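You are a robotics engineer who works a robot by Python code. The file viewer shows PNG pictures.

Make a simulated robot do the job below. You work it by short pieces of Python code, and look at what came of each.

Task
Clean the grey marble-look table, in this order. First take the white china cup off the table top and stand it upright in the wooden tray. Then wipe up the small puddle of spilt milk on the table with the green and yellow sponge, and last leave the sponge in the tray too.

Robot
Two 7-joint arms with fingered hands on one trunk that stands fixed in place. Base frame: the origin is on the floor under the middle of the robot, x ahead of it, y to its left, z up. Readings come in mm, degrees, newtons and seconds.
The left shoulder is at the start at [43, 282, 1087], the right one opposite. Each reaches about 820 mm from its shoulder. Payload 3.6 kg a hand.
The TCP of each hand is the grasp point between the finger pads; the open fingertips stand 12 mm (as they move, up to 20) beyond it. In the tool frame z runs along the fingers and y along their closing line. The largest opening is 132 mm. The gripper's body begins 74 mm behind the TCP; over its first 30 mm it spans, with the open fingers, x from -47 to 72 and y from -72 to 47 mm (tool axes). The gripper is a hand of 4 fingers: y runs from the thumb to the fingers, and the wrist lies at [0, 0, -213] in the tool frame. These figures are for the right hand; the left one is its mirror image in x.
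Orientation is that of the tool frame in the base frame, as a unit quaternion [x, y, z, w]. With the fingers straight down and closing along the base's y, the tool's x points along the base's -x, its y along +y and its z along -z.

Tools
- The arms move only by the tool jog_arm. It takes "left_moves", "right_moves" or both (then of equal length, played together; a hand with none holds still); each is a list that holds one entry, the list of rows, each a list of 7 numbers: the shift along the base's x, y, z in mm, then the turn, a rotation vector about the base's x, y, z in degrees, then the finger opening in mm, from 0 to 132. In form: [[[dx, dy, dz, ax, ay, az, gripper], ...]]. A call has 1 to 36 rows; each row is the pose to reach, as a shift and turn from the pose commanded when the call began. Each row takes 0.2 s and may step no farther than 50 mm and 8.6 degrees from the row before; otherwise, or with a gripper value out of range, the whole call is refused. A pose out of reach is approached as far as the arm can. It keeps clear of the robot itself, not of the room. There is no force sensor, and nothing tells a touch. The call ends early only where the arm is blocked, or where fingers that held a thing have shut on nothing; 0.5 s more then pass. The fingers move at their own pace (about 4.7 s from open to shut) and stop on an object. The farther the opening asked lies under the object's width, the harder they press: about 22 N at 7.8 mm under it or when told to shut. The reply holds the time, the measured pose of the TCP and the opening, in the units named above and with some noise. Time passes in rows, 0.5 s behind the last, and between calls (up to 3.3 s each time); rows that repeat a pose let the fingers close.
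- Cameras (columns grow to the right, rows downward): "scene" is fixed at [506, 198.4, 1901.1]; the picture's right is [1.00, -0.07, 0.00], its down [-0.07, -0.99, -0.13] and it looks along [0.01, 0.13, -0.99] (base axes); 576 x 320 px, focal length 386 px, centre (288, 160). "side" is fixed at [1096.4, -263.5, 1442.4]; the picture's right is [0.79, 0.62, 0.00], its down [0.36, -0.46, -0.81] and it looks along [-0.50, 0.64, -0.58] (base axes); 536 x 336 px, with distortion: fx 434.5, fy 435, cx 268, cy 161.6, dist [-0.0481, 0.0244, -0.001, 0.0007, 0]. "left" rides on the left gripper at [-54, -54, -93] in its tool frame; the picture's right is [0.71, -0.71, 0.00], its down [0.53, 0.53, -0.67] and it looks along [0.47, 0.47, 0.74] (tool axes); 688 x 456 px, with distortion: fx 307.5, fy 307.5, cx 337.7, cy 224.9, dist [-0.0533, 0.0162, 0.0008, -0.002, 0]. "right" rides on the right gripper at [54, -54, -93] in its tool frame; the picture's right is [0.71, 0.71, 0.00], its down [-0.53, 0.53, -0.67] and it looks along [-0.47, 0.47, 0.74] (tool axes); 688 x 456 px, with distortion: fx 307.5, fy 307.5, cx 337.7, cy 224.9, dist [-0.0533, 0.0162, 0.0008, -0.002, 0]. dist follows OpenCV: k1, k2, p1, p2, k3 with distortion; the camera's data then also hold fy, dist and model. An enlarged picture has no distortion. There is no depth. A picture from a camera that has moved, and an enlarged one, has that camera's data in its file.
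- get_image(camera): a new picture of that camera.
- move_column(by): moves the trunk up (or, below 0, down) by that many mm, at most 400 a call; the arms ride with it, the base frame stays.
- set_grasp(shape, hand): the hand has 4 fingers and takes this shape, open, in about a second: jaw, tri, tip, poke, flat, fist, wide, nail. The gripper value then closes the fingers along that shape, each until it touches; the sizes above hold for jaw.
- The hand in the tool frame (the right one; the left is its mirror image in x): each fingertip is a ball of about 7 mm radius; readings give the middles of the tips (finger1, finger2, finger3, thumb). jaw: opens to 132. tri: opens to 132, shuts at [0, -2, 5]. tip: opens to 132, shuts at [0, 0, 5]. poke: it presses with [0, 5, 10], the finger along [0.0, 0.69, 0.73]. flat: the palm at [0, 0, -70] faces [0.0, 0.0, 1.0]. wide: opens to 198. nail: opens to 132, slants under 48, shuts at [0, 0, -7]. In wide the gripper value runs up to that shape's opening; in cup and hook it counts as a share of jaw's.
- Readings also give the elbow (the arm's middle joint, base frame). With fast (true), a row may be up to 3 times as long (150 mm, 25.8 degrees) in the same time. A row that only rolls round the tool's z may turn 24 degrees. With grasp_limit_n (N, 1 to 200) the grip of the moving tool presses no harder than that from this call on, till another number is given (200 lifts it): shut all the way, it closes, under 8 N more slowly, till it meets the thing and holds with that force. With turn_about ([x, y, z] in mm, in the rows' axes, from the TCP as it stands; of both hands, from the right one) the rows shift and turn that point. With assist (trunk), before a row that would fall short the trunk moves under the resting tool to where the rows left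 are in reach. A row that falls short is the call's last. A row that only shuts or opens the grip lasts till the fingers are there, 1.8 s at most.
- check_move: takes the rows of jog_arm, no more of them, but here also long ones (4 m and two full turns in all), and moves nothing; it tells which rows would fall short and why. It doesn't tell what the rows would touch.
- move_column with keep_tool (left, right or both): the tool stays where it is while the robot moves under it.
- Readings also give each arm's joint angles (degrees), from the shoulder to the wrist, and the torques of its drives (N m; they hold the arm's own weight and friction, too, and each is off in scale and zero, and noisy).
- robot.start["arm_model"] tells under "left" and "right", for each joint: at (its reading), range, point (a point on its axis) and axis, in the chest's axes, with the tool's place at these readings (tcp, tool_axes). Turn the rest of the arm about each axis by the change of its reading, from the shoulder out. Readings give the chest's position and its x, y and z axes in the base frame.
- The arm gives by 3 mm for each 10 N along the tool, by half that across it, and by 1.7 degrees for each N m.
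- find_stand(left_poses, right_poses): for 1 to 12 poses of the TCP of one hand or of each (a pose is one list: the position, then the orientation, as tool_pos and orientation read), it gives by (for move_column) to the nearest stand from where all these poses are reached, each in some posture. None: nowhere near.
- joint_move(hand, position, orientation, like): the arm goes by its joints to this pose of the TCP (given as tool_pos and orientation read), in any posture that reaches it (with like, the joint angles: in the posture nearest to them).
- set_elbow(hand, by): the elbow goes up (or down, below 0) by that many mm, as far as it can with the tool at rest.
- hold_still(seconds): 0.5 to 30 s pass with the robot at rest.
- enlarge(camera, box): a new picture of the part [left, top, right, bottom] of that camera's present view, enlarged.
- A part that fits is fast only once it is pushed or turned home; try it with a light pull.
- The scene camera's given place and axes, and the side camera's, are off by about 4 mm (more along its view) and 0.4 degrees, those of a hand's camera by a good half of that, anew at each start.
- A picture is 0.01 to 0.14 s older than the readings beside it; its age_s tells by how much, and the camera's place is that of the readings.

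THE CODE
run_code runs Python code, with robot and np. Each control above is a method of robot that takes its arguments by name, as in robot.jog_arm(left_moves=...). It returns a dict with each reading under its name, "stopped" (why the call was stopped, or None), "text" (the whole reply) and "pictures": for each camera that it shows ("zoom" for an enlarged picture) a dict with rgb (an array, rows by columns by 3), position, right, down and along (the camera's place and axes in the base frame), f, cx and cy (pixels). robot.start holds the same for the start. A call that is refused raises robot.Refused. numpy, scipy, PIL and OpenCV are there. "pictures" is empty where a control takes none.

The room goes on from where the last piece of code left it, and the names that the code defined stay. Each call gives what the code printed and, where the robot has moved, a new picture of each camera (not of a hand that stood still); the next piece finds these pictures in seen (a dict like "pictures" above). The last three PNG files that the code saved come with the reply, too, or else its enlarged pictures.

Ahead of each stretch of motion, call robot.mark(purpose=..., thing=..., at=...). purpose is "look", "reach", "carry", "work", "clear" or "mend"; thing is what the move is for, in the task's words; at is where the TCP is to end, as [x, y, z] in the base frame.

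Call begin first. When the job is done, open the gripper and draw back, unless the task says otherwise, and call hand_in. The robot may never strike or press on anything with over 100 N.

Request:
begin()

```text
The code runs in /workdir/runs/start0.
t: 0.0
left_tool_pos: [351.9, 485.0, 1026.4]
left_orientation: [0.001, 1.0, 0.0, 0.001]
left_grip_width: 132.1
left_shape: jaw
left_fingertips: [[-72.9, 0.0, 4.6], [-0.1, 72.9, 5.3], [72.7, -0.4, 4.6], [-0.2, -72.9, 6.1]]
left_joint angles: [32.4, 102.8, -10.2, 108.2, -71.3, 102.5, -64.4]
left_joint torques: [5.21, 13.52, 3.87, -0.84, 0.02, 0.01, 0.0]
left_elbow: [86.9, 577.5, 1168.4]
right_tool_pos: [416.1, 49.5, 1062.4]
right_orientation: [-0.001, 1.0, 0.0, 0.0]
right_grip_width: 131.8
right_shape: jaw
right_fingertips: [[72.0, -0.2, 4.4], [-0.4, 71.9, 5.2], [-71.8, -0.1, 4.7], [-0.2, -72.9, 5.3]]
right_joint angles: [102.9, 13.4, -49.8, 73.7, 91.7, -113.6, -7.0]
right_joint torques: [14.9, 3.86, 5.17, -0.58, 0.13, 0.08, 0.14]
right_elbow: [356.8, -207.9, 1159.4]
trunk travel left (down, up): [-362.0, 314.0]
chest position: [11.2, -0.1, 1085.5]
chest axes: [[0.9984, 0.0004, -0.0569], [-0.0004, 1.0, -0.0001], [0.0569, 0.0001, 0.9984]]
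at 0 s; pictures: scene, right, left, side
```

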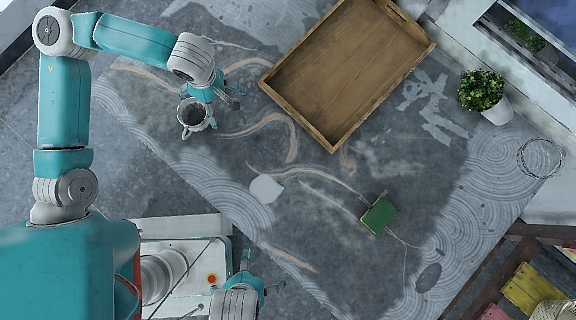

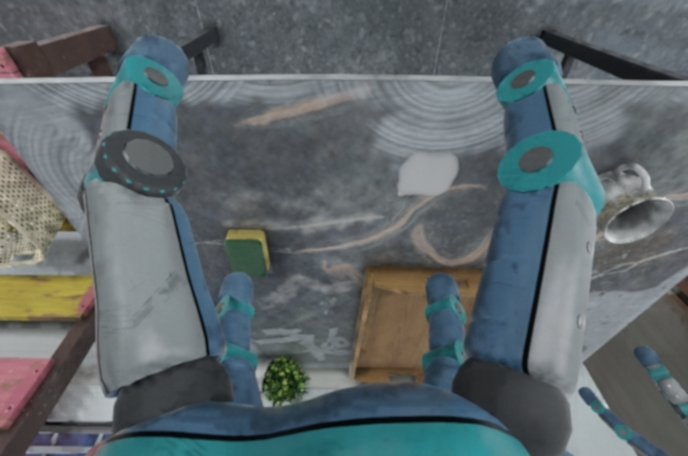

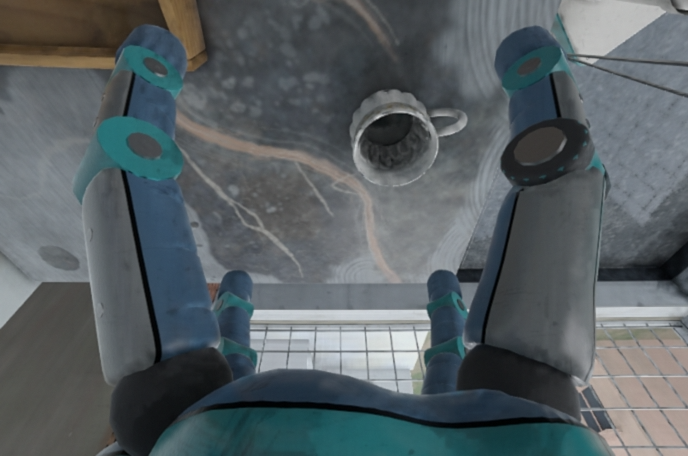

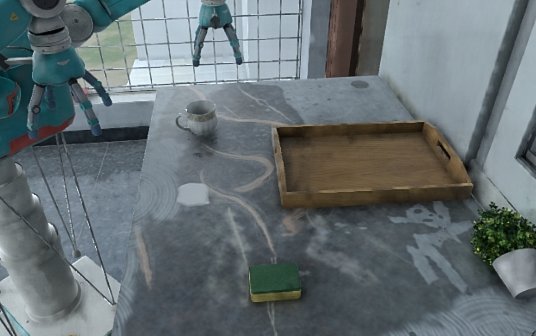

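```python
import json
from PIL import Image
S=robot.start
print({k:v for k,v in S.items() if k not in('pictures','text')})
for c,p in S['pictures'].items(): print(c,{k:v for k,v in p.items() if k!='rgb'})
def up(p,name,s=3):
    im=Image.fromarray(p['rgb']); im.resize((im.width*s,im.height*s),Image.LANCZOS).save(name)
up(S['pictures']['scene'],'scene.png');up(S['pictures']['side'],'side.png')
```

```text
{'stopped': None, 't': 0.0, 'left_tool_pos': [351.9, 485.0, 1026.4], 'left_orientation': [0.001, 1.0, 0.0, 0.001], 'left_grip_width': 132.1, 'left_shape': 'jaw', 'left_fingertips': [[-72.9, 0.0, 4.6], [-0.1, 72.9, 5.3], [72.7, -0.4, 4.6], [-0.2, -72.9, 6.1]], 'left_joint angles': [32.4, 102.8, -10.2, 108.2, -71.3, 102.5, -64.4], 'left_joint torques': [5.21, 13.52, 3.87, -0.84, 0.02, 0.01, 0.0], 'left_elbow': [86.9, 577.5, 1168.4], 'right_tool_pos': [416.1, 49.5, 1062.4], 'right_orientation': [-0.001, 1.0, 0.0, 0.0], 'right_grip_width': 131.8, 'right_shape': 'jaw', 'right_fingertips': [[72.0, -0.2, 4.4], [-0.4, 71.9, 5.2], [-71.8, -0.1, 4.7], [-0.2, -72.9, 5.3]], 'right_joint angles': [102.9, 13.4, -49.8, 73.7, 91.7, -113.6, -7.0], 'right_joint torques': [14.9, 3.86, 5.17, -0.58, 0.13, 0.08, 0.14], 'right_elbow': [356.8, -207.9, 1159.4], 'trunk travel left (down, up)': [-362.0, 314.0], 'chest position': [11.2, -0.1, 1085.5], 'chest axes': [[0.9984, 0.0004, -0.0569], [-0.0004, 1.0, -0.0001], [0.0569, 0.0001, 0.9984]], 'arm_model': {'left': {'at': [32.39, 102.85, -10.23, 108.16, -71.26, 102.51, -64.43], 'range': [[-66.0, 170.0], [-23.0, 147.0], [-147.0, 147.0], [2.0, 144.0], [-164.0, 164.0], [-115.0, 115.0], [-172.0, 172.0]], 'point': [[19.0, 214.5, 1.5], [29.8, 281.6, 4.5], [33.6, 372.5, 26.4], [69.4, 581.1, 87.8], [158.8, 568.1, 122.2], [328.6, 485.6, 174.4], [331.8, 485.6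, 119.5]], 'axis': [[0.0002, -0.9553, -0.2956], [0.844, -0.1583, 0.5124], [-0.0403, -0.9715, -0.2337], [0.3764, 0.2019, -0.9042], [-0.8669, 0.421, -0.2669], [0.4304, 0.9023, 0.0253], [-0.0577, -0.0005, 0.9983]], 'slides': [False, False, False, False, False, False, False], 'tcp': [340.9, 485.7, -38.1], 'tool_axes': [[-0.9983, -0.0004, -0.0577], [-0.0005, 1.0, 0.0005], [0.0577, 0.0005, -0.9983]]}, 'right': {'at': [102.89, 13.4, -49.75, 73.65, 91.67, -113.58, -7.0], 'range': [[-66.0, 170.0], [-23.0, 147.0], [-147.0, 147.0], [2.0, 144.0], [-164.0, 164.0], [-115.0, 115.0], [-172.0, 172.0]], 'point': [[19.0, -214.7, 1.4], [38.6, -275.4, 24.9], [129.6, -263.4, 43.1], [336.4, -208.7, 96.1], [373.3, -128.7, 135.9], [390.5, 49.5, 215.4], [393.7, 49.5, 160.4]], 'axis': [[-0.0002, -0.9554, 0.2954], [0.2238, -0.288, -0.9311], [0.9725, 0.1289, 0.1939], [-0.1294, -0.3933, 0.9103], [0.0879, 0.9098, 0.4056], [0.991, -0.121, 0.0566], [0.057, -0.0001, -0.9984]], 'slides': [False, False, False, False, False, False, False], 'tcp': [402.7, 49.5, 2.8], 'tool_axes': [[-0.9984, -0.0008, -0.057], [-0.0008, 1.0, -0.0001], [0.057, -0.0001, -0.9984]]}}}
scene {'position': array([ 506. ,  198.4, 1901.1]), 'right': array([ 0.9977, -0.0677,  0.    ]), 'down': array([-0.0671, -0.9892, -0.1304]), 'along': array([ 0.0088,  0.1301, -0.9915]), 'f': 385.5, 'cx': 288.0, 'cy': 160.0, 'age_s': 0.043}
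right {'position': array([ 362.9,   -4.3, 1155.3]), 'right': array([-0.7073,  0.7069, -0.0012]), 'down': array([0.5257, 0.5273, 0.6676]), 'along': array([ 0.4724,  0.4716, -0.7446]), 'f': 307.5, 'cx': 337.7, 'cy': 224.9, 'fy': 307.5, 'dist': array([-0.0533,  0.0162,  0.0008, -0.002 ,  0.    ]), 'model': 'radial', 'age_s': 0.026}
left {'position': array([ 404.7,  429.8, 1118.5]), 'right': array([-7.066e-01, -7.076e-01, -1.000e-04]), 'down': array([-0.5259,  0.5252,  0.669 ]), 'along': array([-0.4733,  0.4728, -0.7432]), 'f': 307.5, 'cx': 337.7, 'cy': 224.9, 'fy': 307.5, 'dist': array([-0.0533,  0.0162,  0.0008, -0.002 ,  0.    ]), 'model': 'radial', 'age_s': 0.036}
side {'position': array([1096.4, -263.5, 1442.4]), 'right': array([0.7883, 0.6153, 0.    ]), 'down': array([ 0.3575, -0.4581, -0.8138]), 'along': array([-0.5007,  0.6416, -0.5811]), 'f': 434.5, 'cx': 268.0, 'cy': 161.6, 'fy': 435.0, 'dist': array([-0.0481,  0.0244, -0.001 ,  0.0007,  0.    ]), 'model': 'radial', 'age_s': 0.036}
at 0 s; pictures: scene.png, side.png
```

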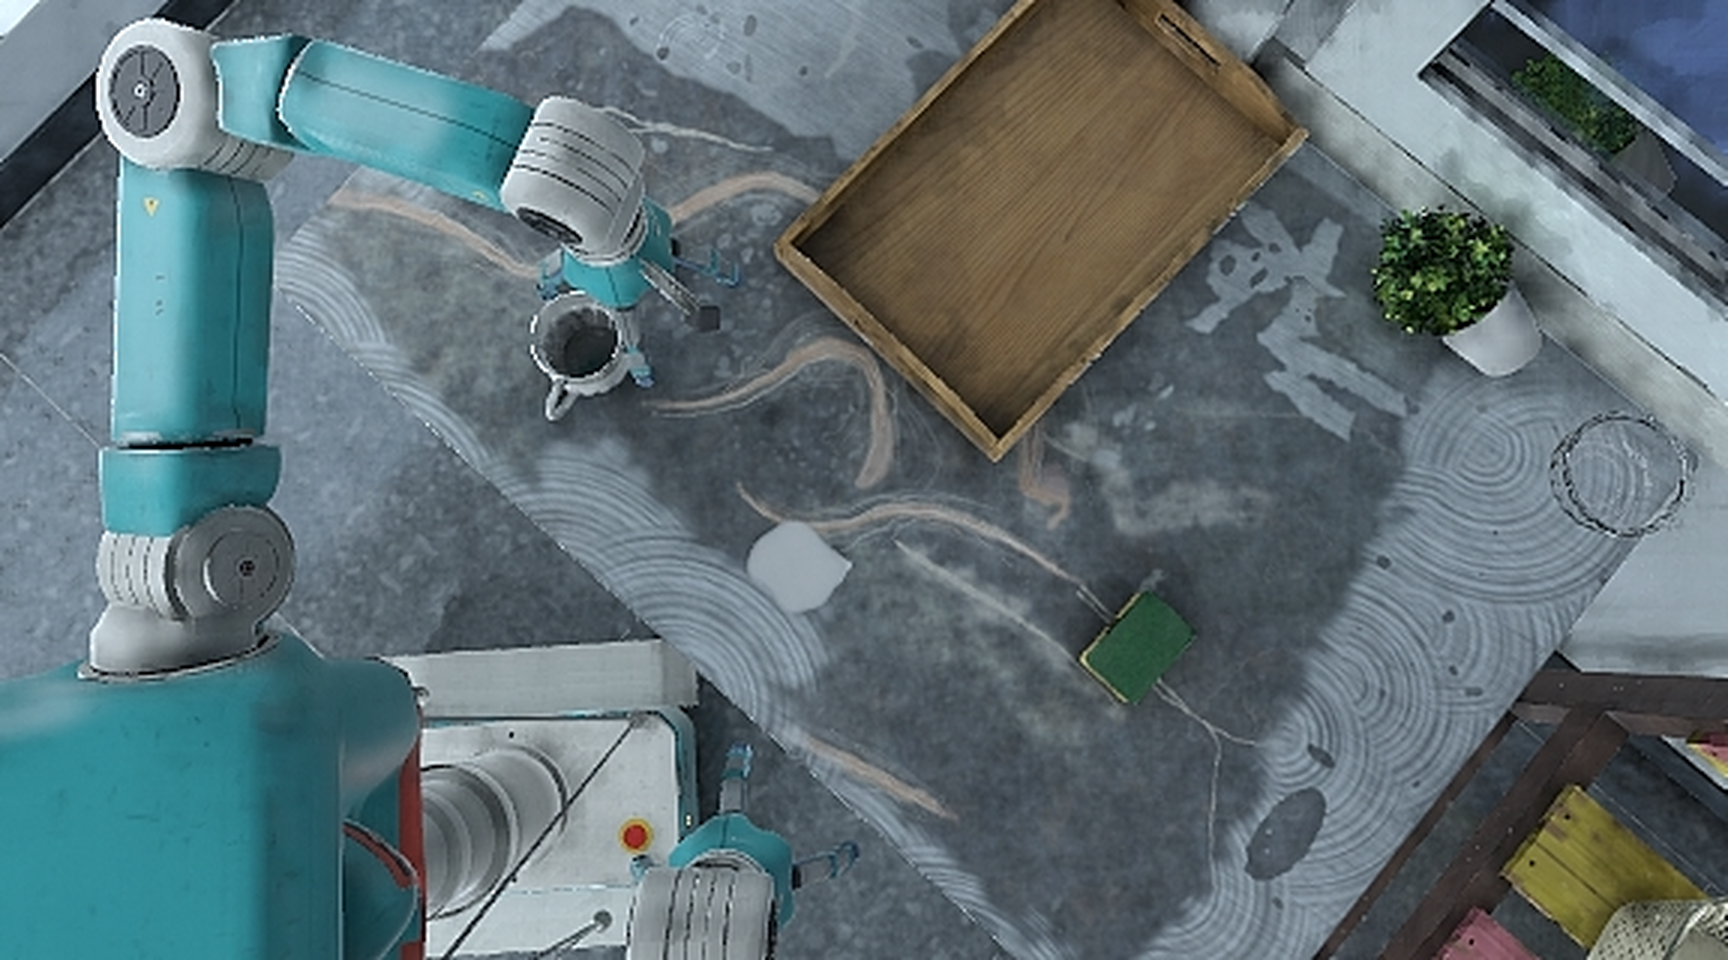

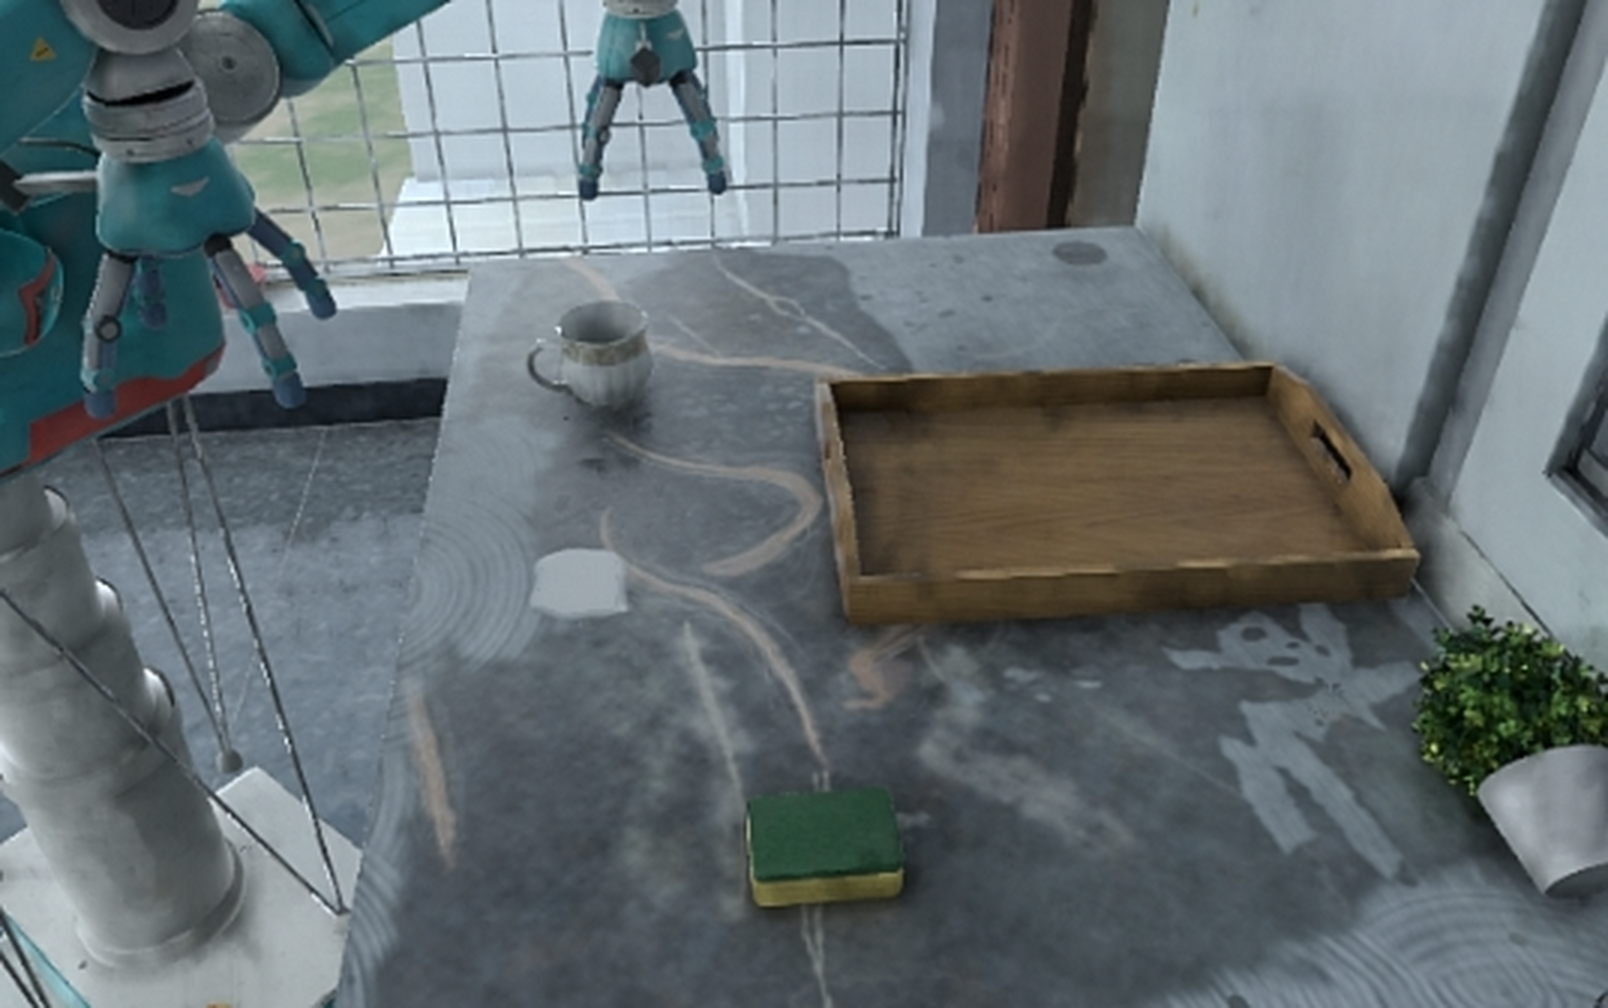

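```python
import cv2
from scipy.spatial.transform import Rotation as Rot
def ray(p,u,v):
    K=np.array([[p['f'],0,p['cx']],[0,p.get('fy',p['f']),p['cy']],[0,0,1.]])
    d=p.get('dist',None)
    x,y=cv2.undistortPoints(np.array([[[u,v]]],float),K,None if d is None else np.array(d,float))[0,0]
    r=x*np.array(p['right'])+y*np.array(p['down'])+np.array(p['along'])
    return np.array(p['position'],float),r/np.linalg.norm(r)
def onz(p,u,v,z):
    o,r=ray(p,u,v); return o+r*(z-o[2])/r[2]
def tri(*obs):
    A=np.zeros((3,3));b=np.zeros(3);R=[]
    for p,u,v in obs:
        o,r=ray(p,u,v);M=np.eye(3)-np.outer(r,r);A+=M;b+=M@o;R.append((o,M))
    X=np.linalg.solve(A,b)
    return X.round(1),[round(float(np.linalg.norm(M@(X-o))),1) for o,M in R]
def proj(p,X):
    X=np.atleast_2d(np.array(X,float))-np.array(p['position'])
    C=np.stack([X@np.array(p['right']),X@np.array(p['down']),X@np.array(p['along'])],1)
    K=np.array([[p['f'],0,p['cx']],[0,p.get('fy',p['f']),p['cy']],[0,0,1.]])
    d=p.get('dist',None)
    return cv2.projectPoints(C,np.zeros(3),np.zeros(3),K,None if d is None else np.array(d,float))[0][:,0]
def zoom(c,box):
    r=robot.enlarge(camera=c,box=box); p=r['pictures']['zoom']; print(c,box,p['rgb'].shape,p['f'],p['cx'],p['cy']); return p
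zc1=zoom('scene',[165,88,225,148]); zc2=zoom('side',[168,88,228,148]); zc3=zoom('left',[335,70,475,210])
```

```text
scene [165, 88, 225, 148] (320, 576, 3) 2056.1 784.0 384.0
side [168, 88, 228, 148] (332, 536, 3) 2394.6 655.0 406.5
left [335, 70, 475, 210] (452, 688, 3) 966.3 126.6 499.1
at 0 s; pictures: 002_zoom.png, 003_zoom.png, 004_zoom.png
```

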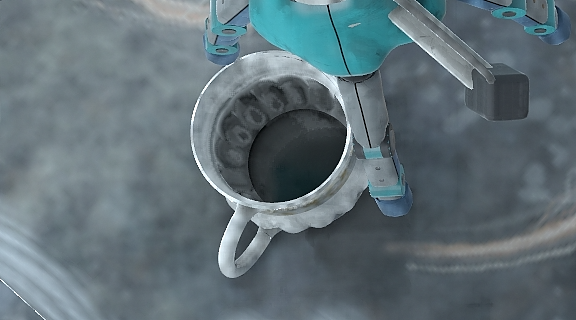

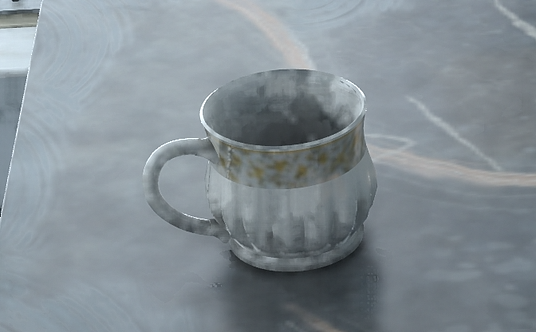

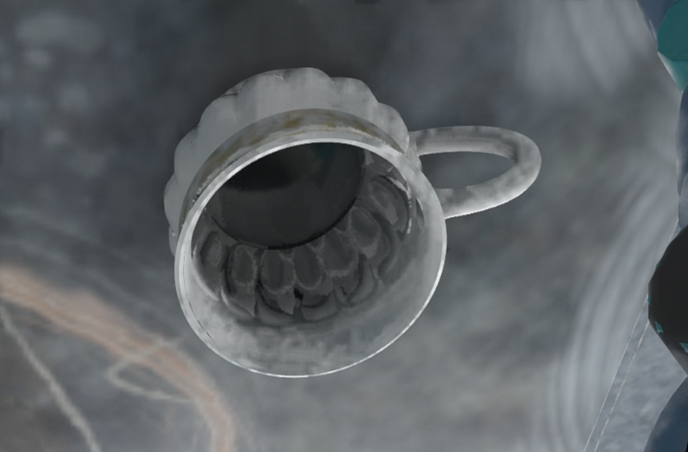

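```python
from scipy.optimize import least_squares
rim={0:(zc1,[(191,132),(200,168),(225,194),(270,209),(310,199),(340,170),(352,135),(215,78),(250,55),(197,103)]),
1:(zc2,[(200,114),(210,133),(240,146),(282,151),(330,141),(358,123),(366,105),(350,81),(295,69),(240,78),(212,94)]),
2:(zc3,[(175,270),(190,325),(230,362),(295,377),(370,357),(425,300),(446,235),(420,175),(370,146),(315,138),(250,153),(195,207)])}
def res(x):
    o=[]
    for p,pts in rim.values():
        for u,v in pts:
            X=onz(p,u,v,x[2]);o.append(np.hypot(X[0]-x[0],X[1]-x[1])-x[3])
    return np.array(o)
f=least_squares(res,[280,460,880,40]);print(f.x,res(f.x).round(1))
for p,pts in rim.values():
    g=least_squares(lambda x:[np.hypot(*(onz(p,u,v,f.x[2])[:2]-x[:2]))-x[2] for u,v in pts],f.x[[0,1,3]]);print(g.x)
print('handle',tri((zc1,228,276),(zc2,143,182),(zc3,540,160)))
zs1=zoom('scene',[350,190,410,240]); zs2=zoom('side',[240,255,310,310]); zs3=zoom('right',[210,220,290,290])
```

```text
[255.57470817 495.22132334 838.03997854  43.34885957] [ 1.3  2.4  2.4  3.   2.1 -0.  -1.9 -2.3 -3.2 -0.1 -0.7 -0.7 -0.7  1.5
  1.4  0.7  0.6  1.9  1.9  0.8 -0.6  0.2  0.4  0.2 -0.2 -0.6 -2.2 -1.
 -1.6 -2.5 -1.9 -0.1 -0.3]
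[253.90882885 491.84690846  42.67650967]
[256.01773144 496.20978217  43.96988596]
[255.79087508 496.37603102  42.55321873]
handle (array([221.7, 423.1, 814.2]), [3.5, 1.4, 2.4])
scene [350, 190, 410, 240] (320, 576, 3) 2467.3 -300.8 -192.0
side [240, 255, 310, 310] (332, 536, 3) 2592.0 226.1 -558.4
right [210, 220, 290, 290] (452, 688, 3) 1969.2 909.0 32.0
at 0 s; pictures: 005_zoom.png, 006_zoom.png, 007_zoom.png
```

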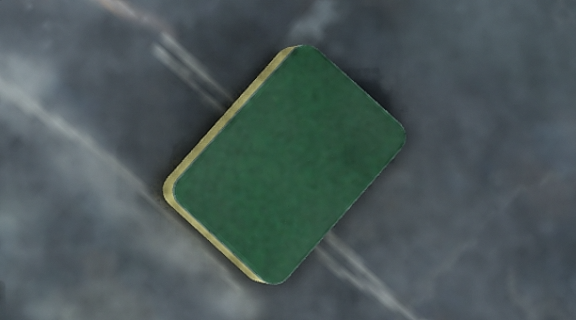

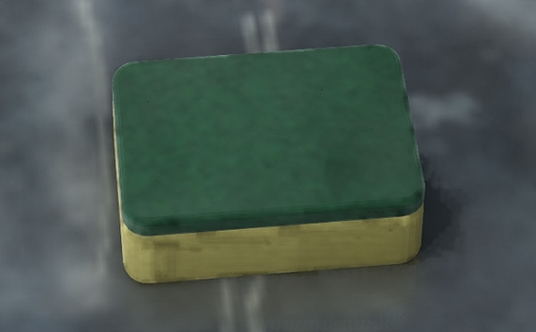

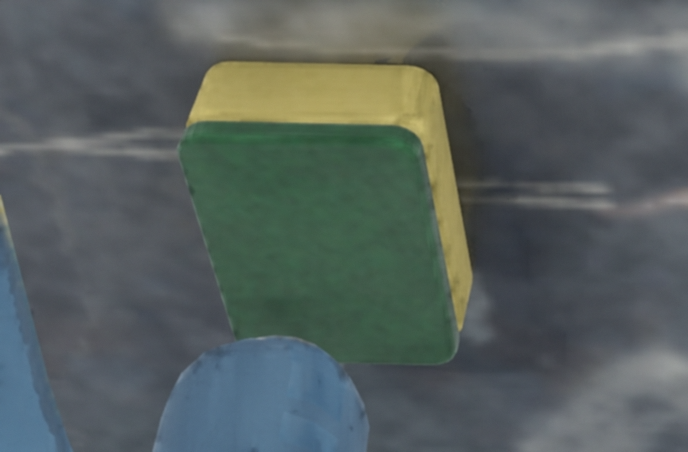

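```python
# sponge top corners (virtual sharp corners)
print(tri((zs1,170,195),(zs2,112,64),(zs3,418,141)))
print(tri((zs1,305,39),(zs2,399,43),(zs3,462,366)))
print(tri((zs1,273,290),(zs2,123,224),(zs3,177,138)))
print(tri((zs1,412,133),(zs2,424,202)))
zp1=zoom('scene',[235,165,305,215]); zp2=zoom('side',[160,170,230,220]); zp3=zoom('right',[380,140,490,210])
```

```text
(array([715. , 160.8, 788. ]), [4.5, 2.6, 3.2])
(array([782.9, 225.6, 787.8]), [4.6, 3.1, 3.0])
(array([757.8, 115.5, 787.8]), [4.3, 2.5, 3.1])
(array([826.3, 178.2, 786.2]), [2.3, 2.3])
scene [235, 165, 305, 215] (320, 576, 3) 2467.3 403.2 -32.0
side [160, 170, 230, 220] (332, 536, 3) 2868.6 751.7 -55.5
right [380, 140, 490, 210] (452, 688, 3) 1873.2 -258.3 535.3
at 0 s; pictures: 008_zoom.png, 009_zoom.png, 010_zoom.png
```

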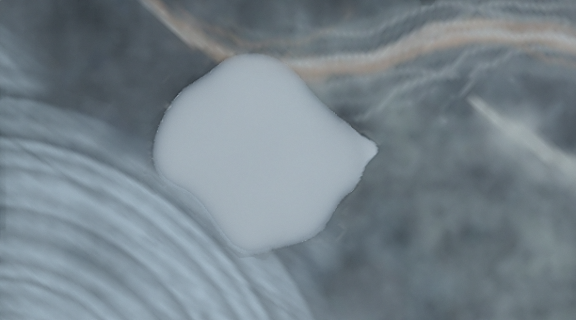

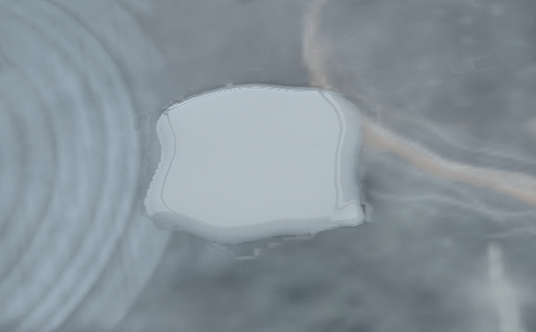

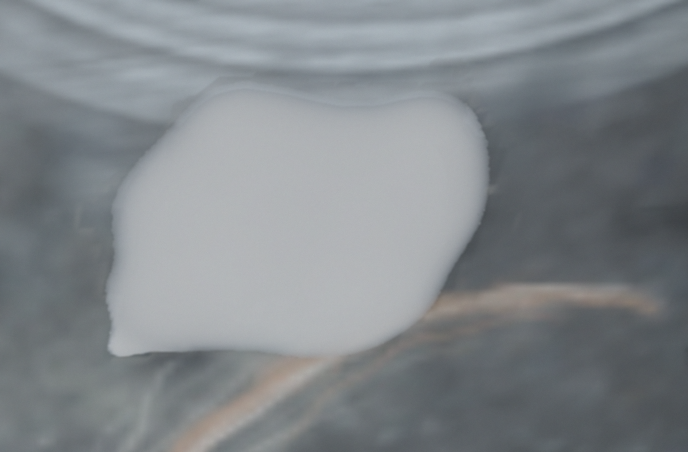

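```python
P=S['pictures']
print('puddle tip',tri((zp1,377,150),(zp2,364,220),(zp3,113,354)))
print('vein tip',tri((zp1,471,98),(zp2,493,243)))
for nm,(a,b) in dict(near=((996,458),(846,578)),left=((776,247),(817,379)),right=((1307,134),(1417,552))).items():
    print(nm,tri((P['scene'],a[0]/3-.33,a[1]/3-.33),(P['side'],b[0]/3-.33,b[1]/3-.33)))
def rect(p,z,x0,x1,y0,y1,s=1):
    xs=np.arange(x0,x1,1/s);ys=np.arange(y1,y0,-1/s)
    X,Y=np.meshgrid(xs,ys);W=np.stack([X.ravel(),Y.ravel(),np.full(X.size,z)],1)
    uv=proj(p,W).astype(np.float32)
    dep=(W-p['position'])@np.array(p['along']); uv[dep<20]=-10
    return cv2.remap(p['rgb'],uv[:,0].reshape(X.shape),uv[:,1].reshape(X.shape),cv2.INTER_CUBIC)
ims=[rect(P[c],757,100,1100,-50,850,0.8) for c in('scene','side','left','right')]
Image.fromarray(np.vstack([np.hstack(ims[:2]),np.hstack(ims[2:])])).save('rect.png')
```

```text
puddle tip (array([500.4, 267.6, 760. ]), [3.9, 3.2, 1.6])
vein tip (array([545.3, 287.7, 758.1]), [2.8, 2.8])
near (array([645.3, 358.7, 806.5]), [4.2, 4.2])
left (array([446.6, 582.2, 804.5]), [3.5, 3.5])
right (array([982.2, 662.7, 804.7]), [4.1, 4.1])
at 0 s; pictures: rect.png
```

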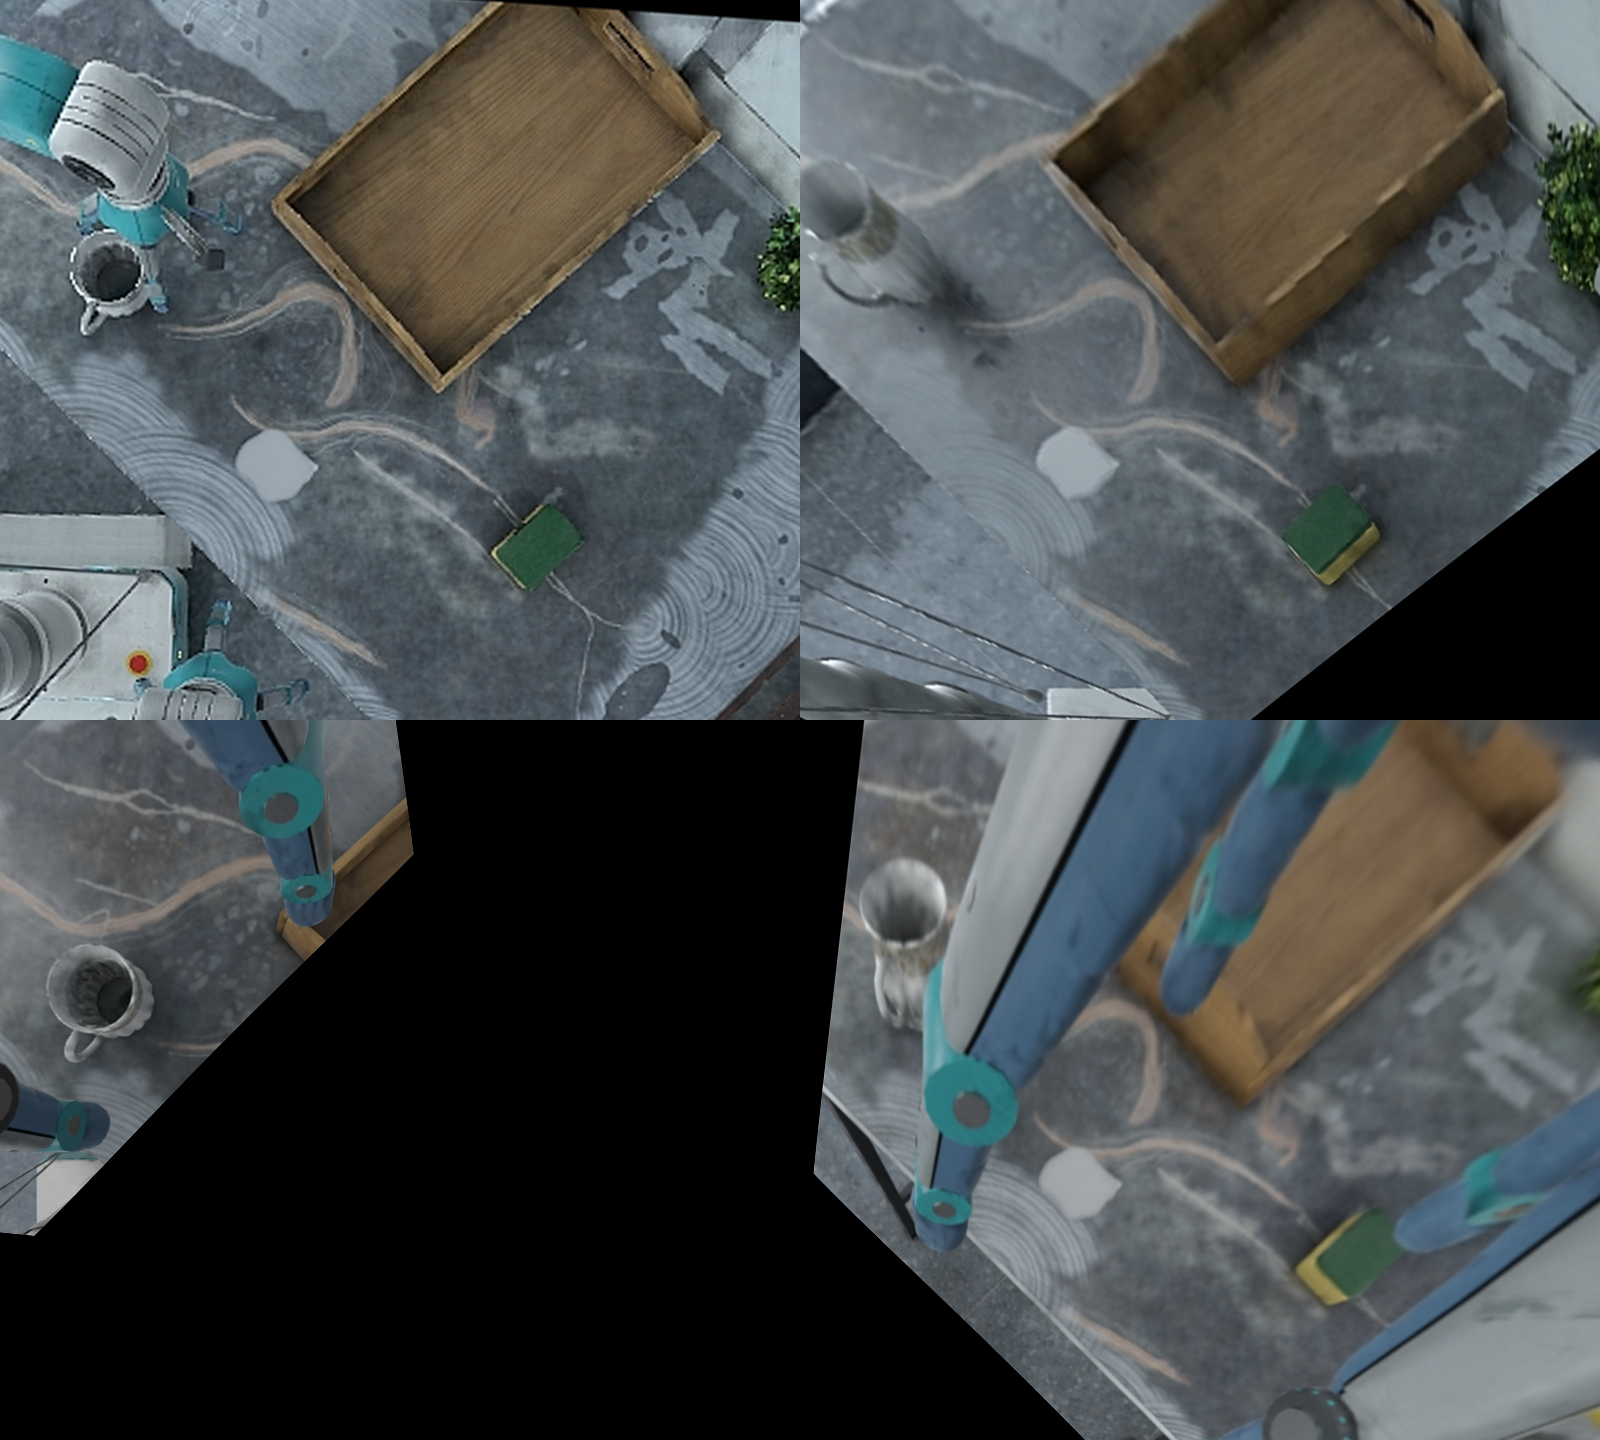

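```python
def feat(im):
    g=cv2.cvtColor(im,cv2.COLOR_RGB2GRAY).astype(np.float32)
    return cv2.GaussianBlur(g,(0,0),2)-cv2.GaussianBlur(g,(0,0),12)
def matches(pa,pb,z=757,x0=100,x1=1100,y0=-50,y1=850,h=32,sr=14,step=35,th=0.8):
    A=feat(rect(pa,z,x0,x1,y0,y1));B=feat(rect(pb,z,x0,x1,y0,y1));out=[]
    for r in range(h+sr,A.shape[0]-h-sr,step):
        for c in range(h+sr,A.shape[1]-h-sr,step):
            T=A[r-h:r+h+1,c-h:c+h+1]
            if T.std()<1.5: continue
            M=cv2.matchTemplate(B[r-h-sr:r+h+sr+1,c-h-sr:c+h+sr+1],T,cv2.TM_CCOEFF_NORMED)
            _,m,_,(j,i)=cv2.minMaxLoc(M)
            if m<th or min(i,j)<2 or max(i,j)>2*sr-2: continue
            H=np.array([[M[i,j+1]+M[i,j-1]-2*m,(M[i+1,j+1]+M[i-1,j-1]-M[i+1,j-1]-M[i-1,j+1])/4],[0,M[i+1,j]+M[i-1,j]-2*m]]);H[1,0]=H[0,1]
            ev=np.linalg.eigvalsh(-H)
            if ev[0]<0.008: continue
            d=-np.linalg.solve(H,[(M[i,j+1]-M[i,j-1])/2,(M[i+1,j]-M[i-1,j])/2])+[j-sr,i-sr]
            Xa=np.array([x0+c,y1-r,z]);Xb=Xa+[d[0],-d[1],0]
            out.append((proj(pa,Xa)[0],proj(pb,Xb)[0],Xa,Xb-Xa))
    return out
import itertools
def ontable(X):
    from matplotlib.path import Path
    return True
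tray=np.array([[645,340],[425,582],[785,910],[1005,662]],np.float32)
def okpt(X):
    if cv2.pointPolygonTest(tray,(float(X[0]),float(X[1])),True)>-35: return False
    if np.hypot(X[0]-770,X[1]-170)<95 or np.hypot(X[0]-250,X[1]-490)<95: return False
    return X[0]+X[1]>590
MM={}
for a,b in itertools.combinations(['scene','side','left','right'],2):
    m=[q for q in matches(P[a],P[b]) if okpt(q[2])];MM[a,b]=m
    print(a,b,len(m),np.median([q[3] for q in m],0) if m else None)
def corr(p,x):
    q=dict(p);R=Rot.from_rotvec(np.radians(x[3:6]))
    q['position']=p['position']+x[:3]
    for k in('right','down','along'): q[k]=R.apply(np.array(p[k]))
    return q
cams=['scene','side','left','right']
def resb(x):
    C={c:corr(P[c],x[1+6*i:7+6*i]) for i,c in enumerate(cams)};o=[]
    for (a,b),m in MM.items():
        for q in m: o+=list((onz(C[a],*q[0],x[0])-onz(C[b],*q[1],x[0]))[:2]/1.0)
    for i,c in enumerate(cams):
        k=1 if i<2 else .55
        o+=list(x[1+6*i:4+6*i]/(2.5*k))+list(x[4+6*i:7+6*i]/(.25*k))
    return np.array(o)
fb=least_squares(resb,np.r_[757,np.zeros(24)],loss='soft_l1',diff_step=None,x_scale=1.0)
print(fb.x[0],fb.x[1:].reshape(4,6).round(2),np.abs(fb.fun).mean(), np.sqrt(np.linalg.inv(fb.jac.T@fb.jac)[0,0]))
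```

```text
scene side 150 [3.67646177 3.84713408 0.        ]
scene left 10 [2.51407148 4.17553491 0.        ]
scene right 115 [4.35092168 3.47842698 0.        ]
side left 24 [ 5.30432563 -4.55730621  0.        ]
side right 110 [ 0.65157972 -0.13998386  0.        ]
left right 6 [0.08919016 0.97369966 0.        ]
755.101997414217 [[ 2.53 -4.55  1.18  0.38 -0.1   0.1 ]
 [-3.04  1.15 -1.   -0.05 -0.24 -0.07]
 [ 0.16  0.53 -0.49 -0.02 -0.02  0.  ]
 [-0.11 -0.15  0.44 -0.12  0.03  0.02]] 0.25993293124946276 1.7107612060586868
at 0 s; pictures: none, as the robot has not moved
```

```python
CX={c:fb.x[1+6*i:7+6*i] for i,c in enumerate(cams)};ZT=fb.x[0]
c1,c2,c3=corr(zc1,CX['scene']),corr(zc2,CX['side']),corr(zc3,CX['left'])
rim={0:(c1,rim[0][1]),1:(c2,rim[1][1]),2:(c3,rim[2][1])}
f=least_squares(res,[280,460,880,40]);print(f.x,res(f.x).round(1)); cup=f.x
print('handle',tri((c1,228,276),(c2,143,182),(c3,540,160)))
s1,s2,s3=corr(zs1,CX['scene']),corr(zs2,CX['side']),corr(zs3,CX['right'])
sc=[tri((s1,170,195),(s2,112,64),(s3,418,141)),tri((s1,305,39),(s2,399,43),(s3,462,366)),tri((s1,412,133),(s2,424,202)),tri((s1,273,290),(s2,123,224),(s3,177,138))]
for q in sc:print(q)
# overlay cup rings
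im=cv2.resize(c2['rgb'],None,fx=3,fy=3,interpolation=cv2.INTER_CUBIC)
t=np.linspace(0,2*np.pi,80)
for z,r,col in[(cup[2],cup[3],(255,0,0)),(815,41,(0,255,0)),(785,45,(0,0,255)),(ZT,35,(255,255,0))]:
    uv=proj(c2,np.c_[cup[0]+r*np.cos(t),cup[1]+r*np.sin(t),np.full(80,z)])*3+1
    for q in uv: cv2.circle(im,tuple(int(k) for k in q),1,col,-1)
Image.fromarray(im).save('cupov.png')
zt=zoom('side',[255,110,365,220])
Image.fromarray(zt['rgb']).resize((1072,664)).save('tray.png')
zt2=zoom('right',[340,255,500,385])
Image.fromarray(zt2['rgb']).save('tray2.png')
```

```text
[255.26635085 497.56523474 832.57718039  43.37684151] [-0.7 -0.2 -0.3  1.1  1.5  0.8  0.2 -2.1 -1.4 -1.1 -0.7 -0.5 -0.3  1.8
  1.6  0.8  0.6  1.5  1.1 -0.  -1.  -1.  -0.1  0.7  1.4  2.   0.6  1.5
 -0.1 -2.  -2.2 -1.2 -1.8]
handle (array([222.6, 424.7, 810.7]), [2.3, 1.4, 3.1])
(array([717.8, 162.2, 785.8]), [2.5, 0.4, 2.6])
(array([785.7, 227.1, 785.7]), [2.1, 0.7, 2.2])
(array([829.2, 179.7, 786.1]), [0.4, 0.4])
(array([760.6, 116.7, 786. ]), [1.5, 0.7, 1.9])
side [255, 110, 365, 220] (332, 536, 3) 1308.3 141.1 155.4
right [340, 255, 500, 385] (452, 688, 3) 1036.5 58.3 -101.7
at 0 s; pictures: cupov.png, tray.png, tray2.png
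```

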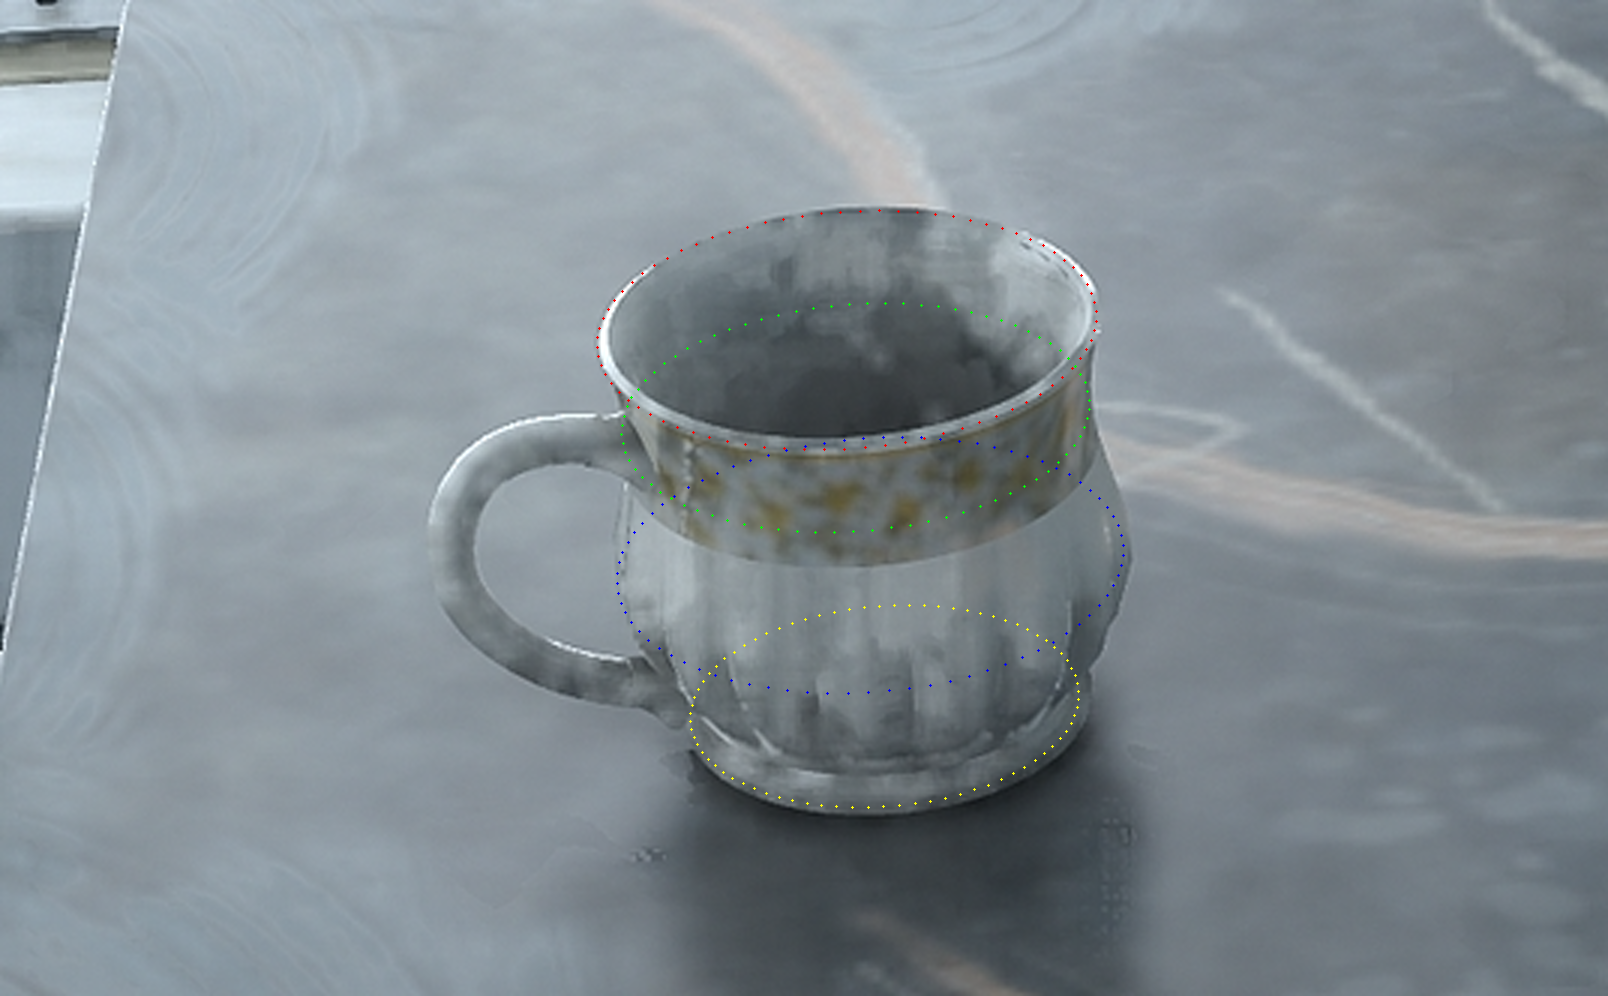

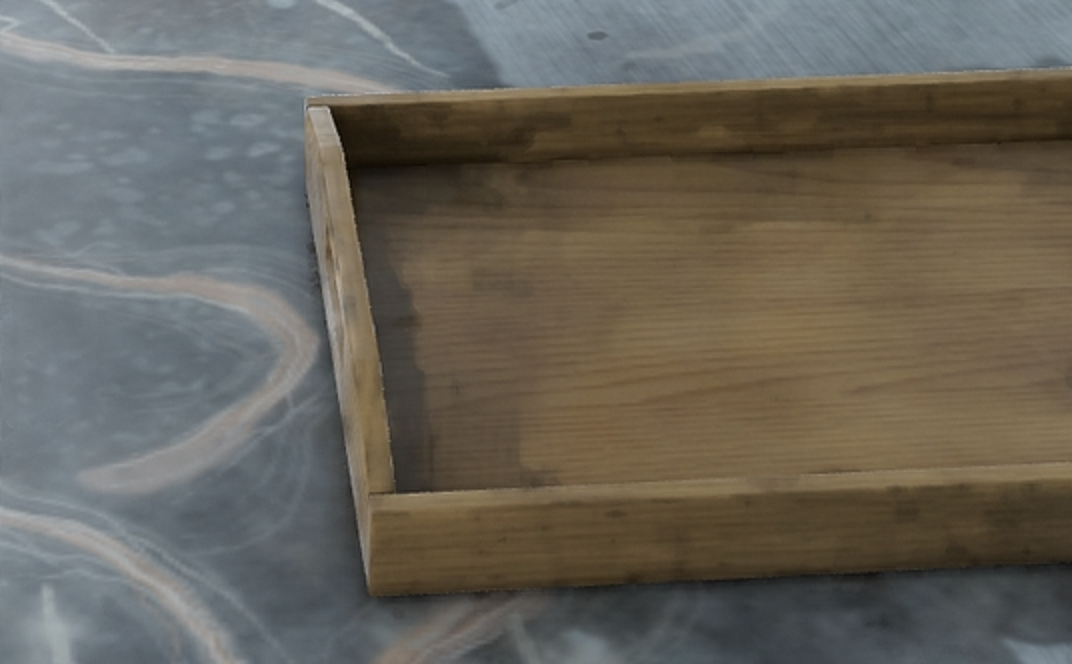

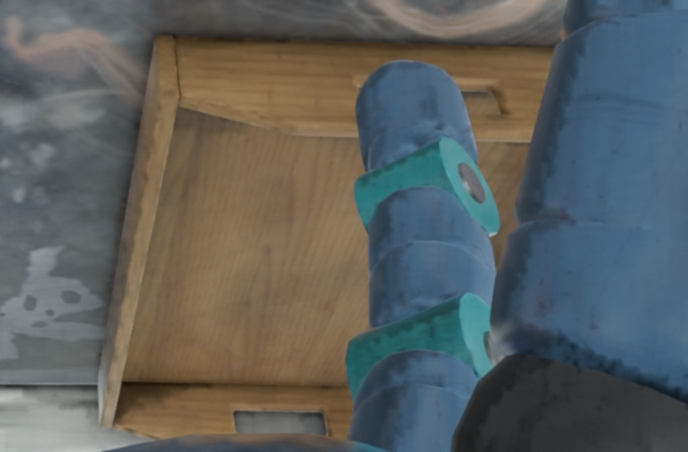

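```python
t1=corr(zt,CX['side']);t2=corr(zt2,CX['right']);PS=corr(P['scene'],CX['scene']);PD=corr(P['side'],CX['side'])
n=tri((t1,371/2,495/2),(PS,996/3-.33,458/3-.33));l=tri((t1,305/2,98/2),(PS,776/3-.33,247/3-.33));r_=tri((PS,1307/3-.33,134/3-.33),(PD,1417/3-.33,552/3-.33))
print(n,l,r_, 'bottom near corner',onz(t1,369/2,595/2,ZT), tri((t1,369/2,595/2),(t2,158,35)))
U=(r_[0]-n[0]);U[2]=0;U/=np.linalg.norm(U);V=np.array([-U[1],U[0],0]);T0=n[0];print(U,V,(l[0]-T0)@V)
def onplane(p,u,v,X0,N):
    o,r=ray(p,u,v);return o+r*((X0-o)@N)/(r@N)
top=onz(t1,700/2,91/2,802.5);print('inner top',top,(top-T0)@V,'floor',onplane(t1,700/2,154/2,top,V))
print('end wall top',onplane(t2,330,137,T0+10*U,U))
def quat(yaw,tilt=0,az=0):
    # fingers down, turned by yaw about z; then leaned by tilt so that fingers point towards azimuth az
    R=Rot.from_rotvec(np.radians(tilt)*np.array([np.sin(np.radians(az)),-np.cos(np.radians(az)),0]))*Rot.from_euler('z',yaw,degrees=True)*Rot.from_quat([0,1,0,0])
    return R
def pose(p,R): return [float(k) for k in p]+[float(k) for k in R.as_quat()]
def fs(**k):
    r=robot.find_stand(**k);return r['text']
print(fs(left_poses=[pose([255,497,805],quat(21))]))
print(fs(left_poses=[pose([590,560,815],quat(21))]))
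for y in(43,-47):
  print('L sponge',y,fs(left_poses=[pose([773,171,778],quat(y))]))
  print('R sponge',y,fs(right_poses=[pose([773,171,778],quat(y))]))
  print('L puddle',y,fs(left_poses=[pose([445,270,778],quat(y))]))
  print('L tray',y,fs(left_poses=[pose([670,480,790],quat(y))]))
```

```text
(array([649.1, 361.4, 804.5]), [2.9, 2.9]) (array([448. , 586. , 799.1]), [0.8, 0.8]) (array([985.4, 667. , 802.8]), [0.5, 0.5]) bottom near corner [651.92012198 362.982399   755.10199741] (array([650.9, 365.1, 754.3]), [1.0, 1.0])
[0.74007947 0.67251943 0.        ] [-0.67251943  0.74007947  0.        ] 301.46550547600464
inner top [595.09935936 703.00857418 802.5       ] 289.1339710585542 floor [597.64710102 705.32373877 767.08543813]
end wall top [594.11619587 436.77683231 819.10027124]
by: 0.0
by: None
L sponge 43 by: None
R sponge 43 by: None
L puddle 43 by: 0.0
L tray 43 by: None
L sponge -47 by: None
R sponge -47 by: None
L puddle -47 by: 0.0
L tray -47 by: None
at 0 s; pictures: scene, side
```

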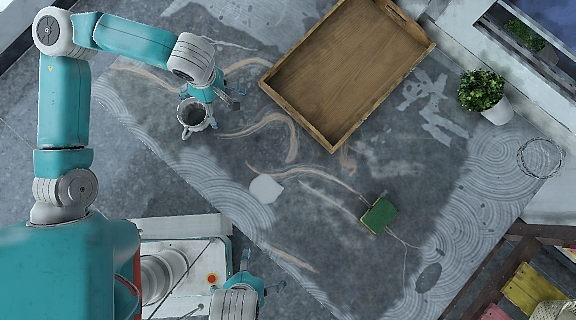

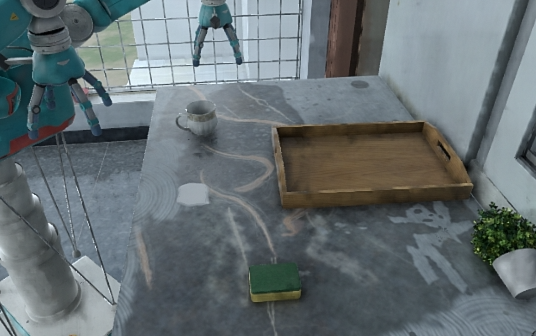

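```python
for t in (20,30,35,40,45,50,55,60):
    print('sponge',t,fs(left_poses=[pose([773,171,778],quat(43,t,-9))]), '| R',fs(right_poses=[pose([773,171,778],quat(43,t,32))]))
for t in (5,10,15,20,25,30):
    print('cup tray',t,fs(left_poses=[pose([590,560,820],quat(21,t,27))]))
r=robot.check_move(left_moves=[[[773-352,171-485,778-1026,0,0,0,132]]]);print(r['text'])
```

```text
sponge 20 by: None | R by: None
sponge 30 by: None | R by: None
sponge 35 by: None | R by: None
sponge 40 by: -300.0 | R by: None
sponge 45 by: -300.0 | R by: None
sponge 50 by: -300.0 | R by: None
sponge 55 by: -300.0 | R by: None
sponge 60 by: -300.0 | R by: None
cup tray 5 by: None
cup tray 10 by: -100.0
cup tray 15 by: -100.0
cup tray 20 by: -100.0
cup tray 25 by: -100.0
cup tray 30 by: -100.0
left hand would fall short: row 1 (row 1: the arm is stretched; short by 163.0 mm and 0.0 degrees; no clear posture reaches the last pose from here; with assist the robot looks for a place from which the rows are in reach)
left fingertips at the last pose, as now bent (base frame): [[845.0, 172.0, 773.0], [772.0, 245.0, 773.0], [699.0, 172.0, 773.0], [772.0, 99.0, 773.0]]
at 0 s; pictures: scene, side
```

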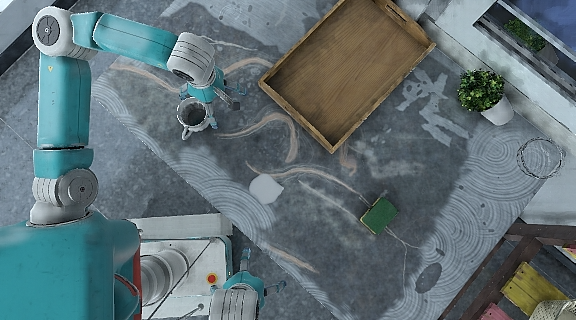

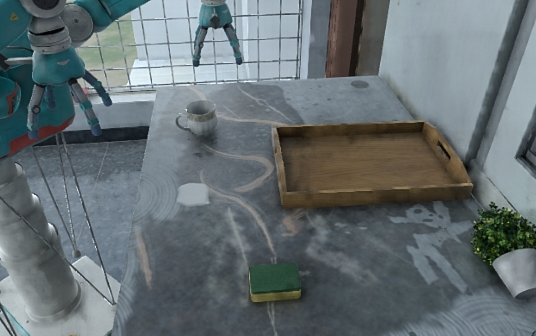

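```python
cur={'left':(np.array(S['left_tool_pos']),Rot.from_quat(S['left_orientation'])),'right':(np.array(S['right_tool_pos']),Rot.from_quat(S['right_orientation']))}
def row(h,p,R,g):
    p0,R0=cur[h];return [float(k) for k in np.r_[np.array(p)-p0,np.degrees((R*R0.inv()).as_rotvec()),g]]
def cm(p,R,h='left'):
    return robot.check_move(**{h+'_moves':[[row(h,p,R,132)]]})['text'].split('\n')[0]
for t in (70,60,50,45,40,35,30):
    print('sponge',t,fs(left_poses=[pose([773,171,778],quat(43,t,-9))]),cm([773,171,778],quat(43,t,-9)))
for t in (30,20,15,10,5,0):
    print('cup tray',t,fs(left_poses=[pose([590,560,820],quat(21,t,27))]),cm([590,560,820],quat(21,t,27)))
```

```text
sponge 70 by: -300.0 left hand would fall short: row 1 (row 1: joint 5 at its end (1 is at the shoulder); short by 59.0 mm and 9.0 degrees; another posture of the arm reaches the last pose; with assist the robot looks for a place from which the rows are in reach)
sponge 60 by: -300.0 every row is in reach
sponge 50 by: -300.0 every row is in reach
sponge 45 by: -300.0 every row is in reach
sponge 40 by: -300.0 left hand would fall short: row 1 (row 1: the arm is stretched; short by 11.0 mm and 1.0 degrees; the last pose is in reach with the trunk moved by -50.0 mm; with assist the robot looks for a place from which the rows are in reach)
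sponge 35 by: None left hand would fall short: row 1 (row 1: the arm is stretched; short by 27.0 mm and 2.0 degrees; the last pose is in reach with the trunk moved by -100.0 mm; with assist the robot looks for a place from which the rows are in reach)
sponge 30 by: None left hand would fall short: row 1 (row 1: the arm is stretched; short by 45.0 mm and 4.0 degrees; the last pose is in reach with the trunk moved by -150.0 mm; with assist the robot looks for a place from which the rows are in reach)
cup tray 30 by: -100.0 every row is in reach
cup tray 20 by: -100.0 every row is in reach
cup tray 15 by: -100.0 every row is in reach
cup tray 10 by: -100.0 every row is in reach
cup tray 5 by: None every row is in reach
cup tray 0 by: None left hand would fall short: row 1 (row 1: the arm is stretched; short by 9.0 mm and 1.0 degrees; the last pose is in reach with the trunk moved by -50.0 mm; with assist the robot looks for a place from which the rows are in reach)
at 0 s; pictures: scene, side
```

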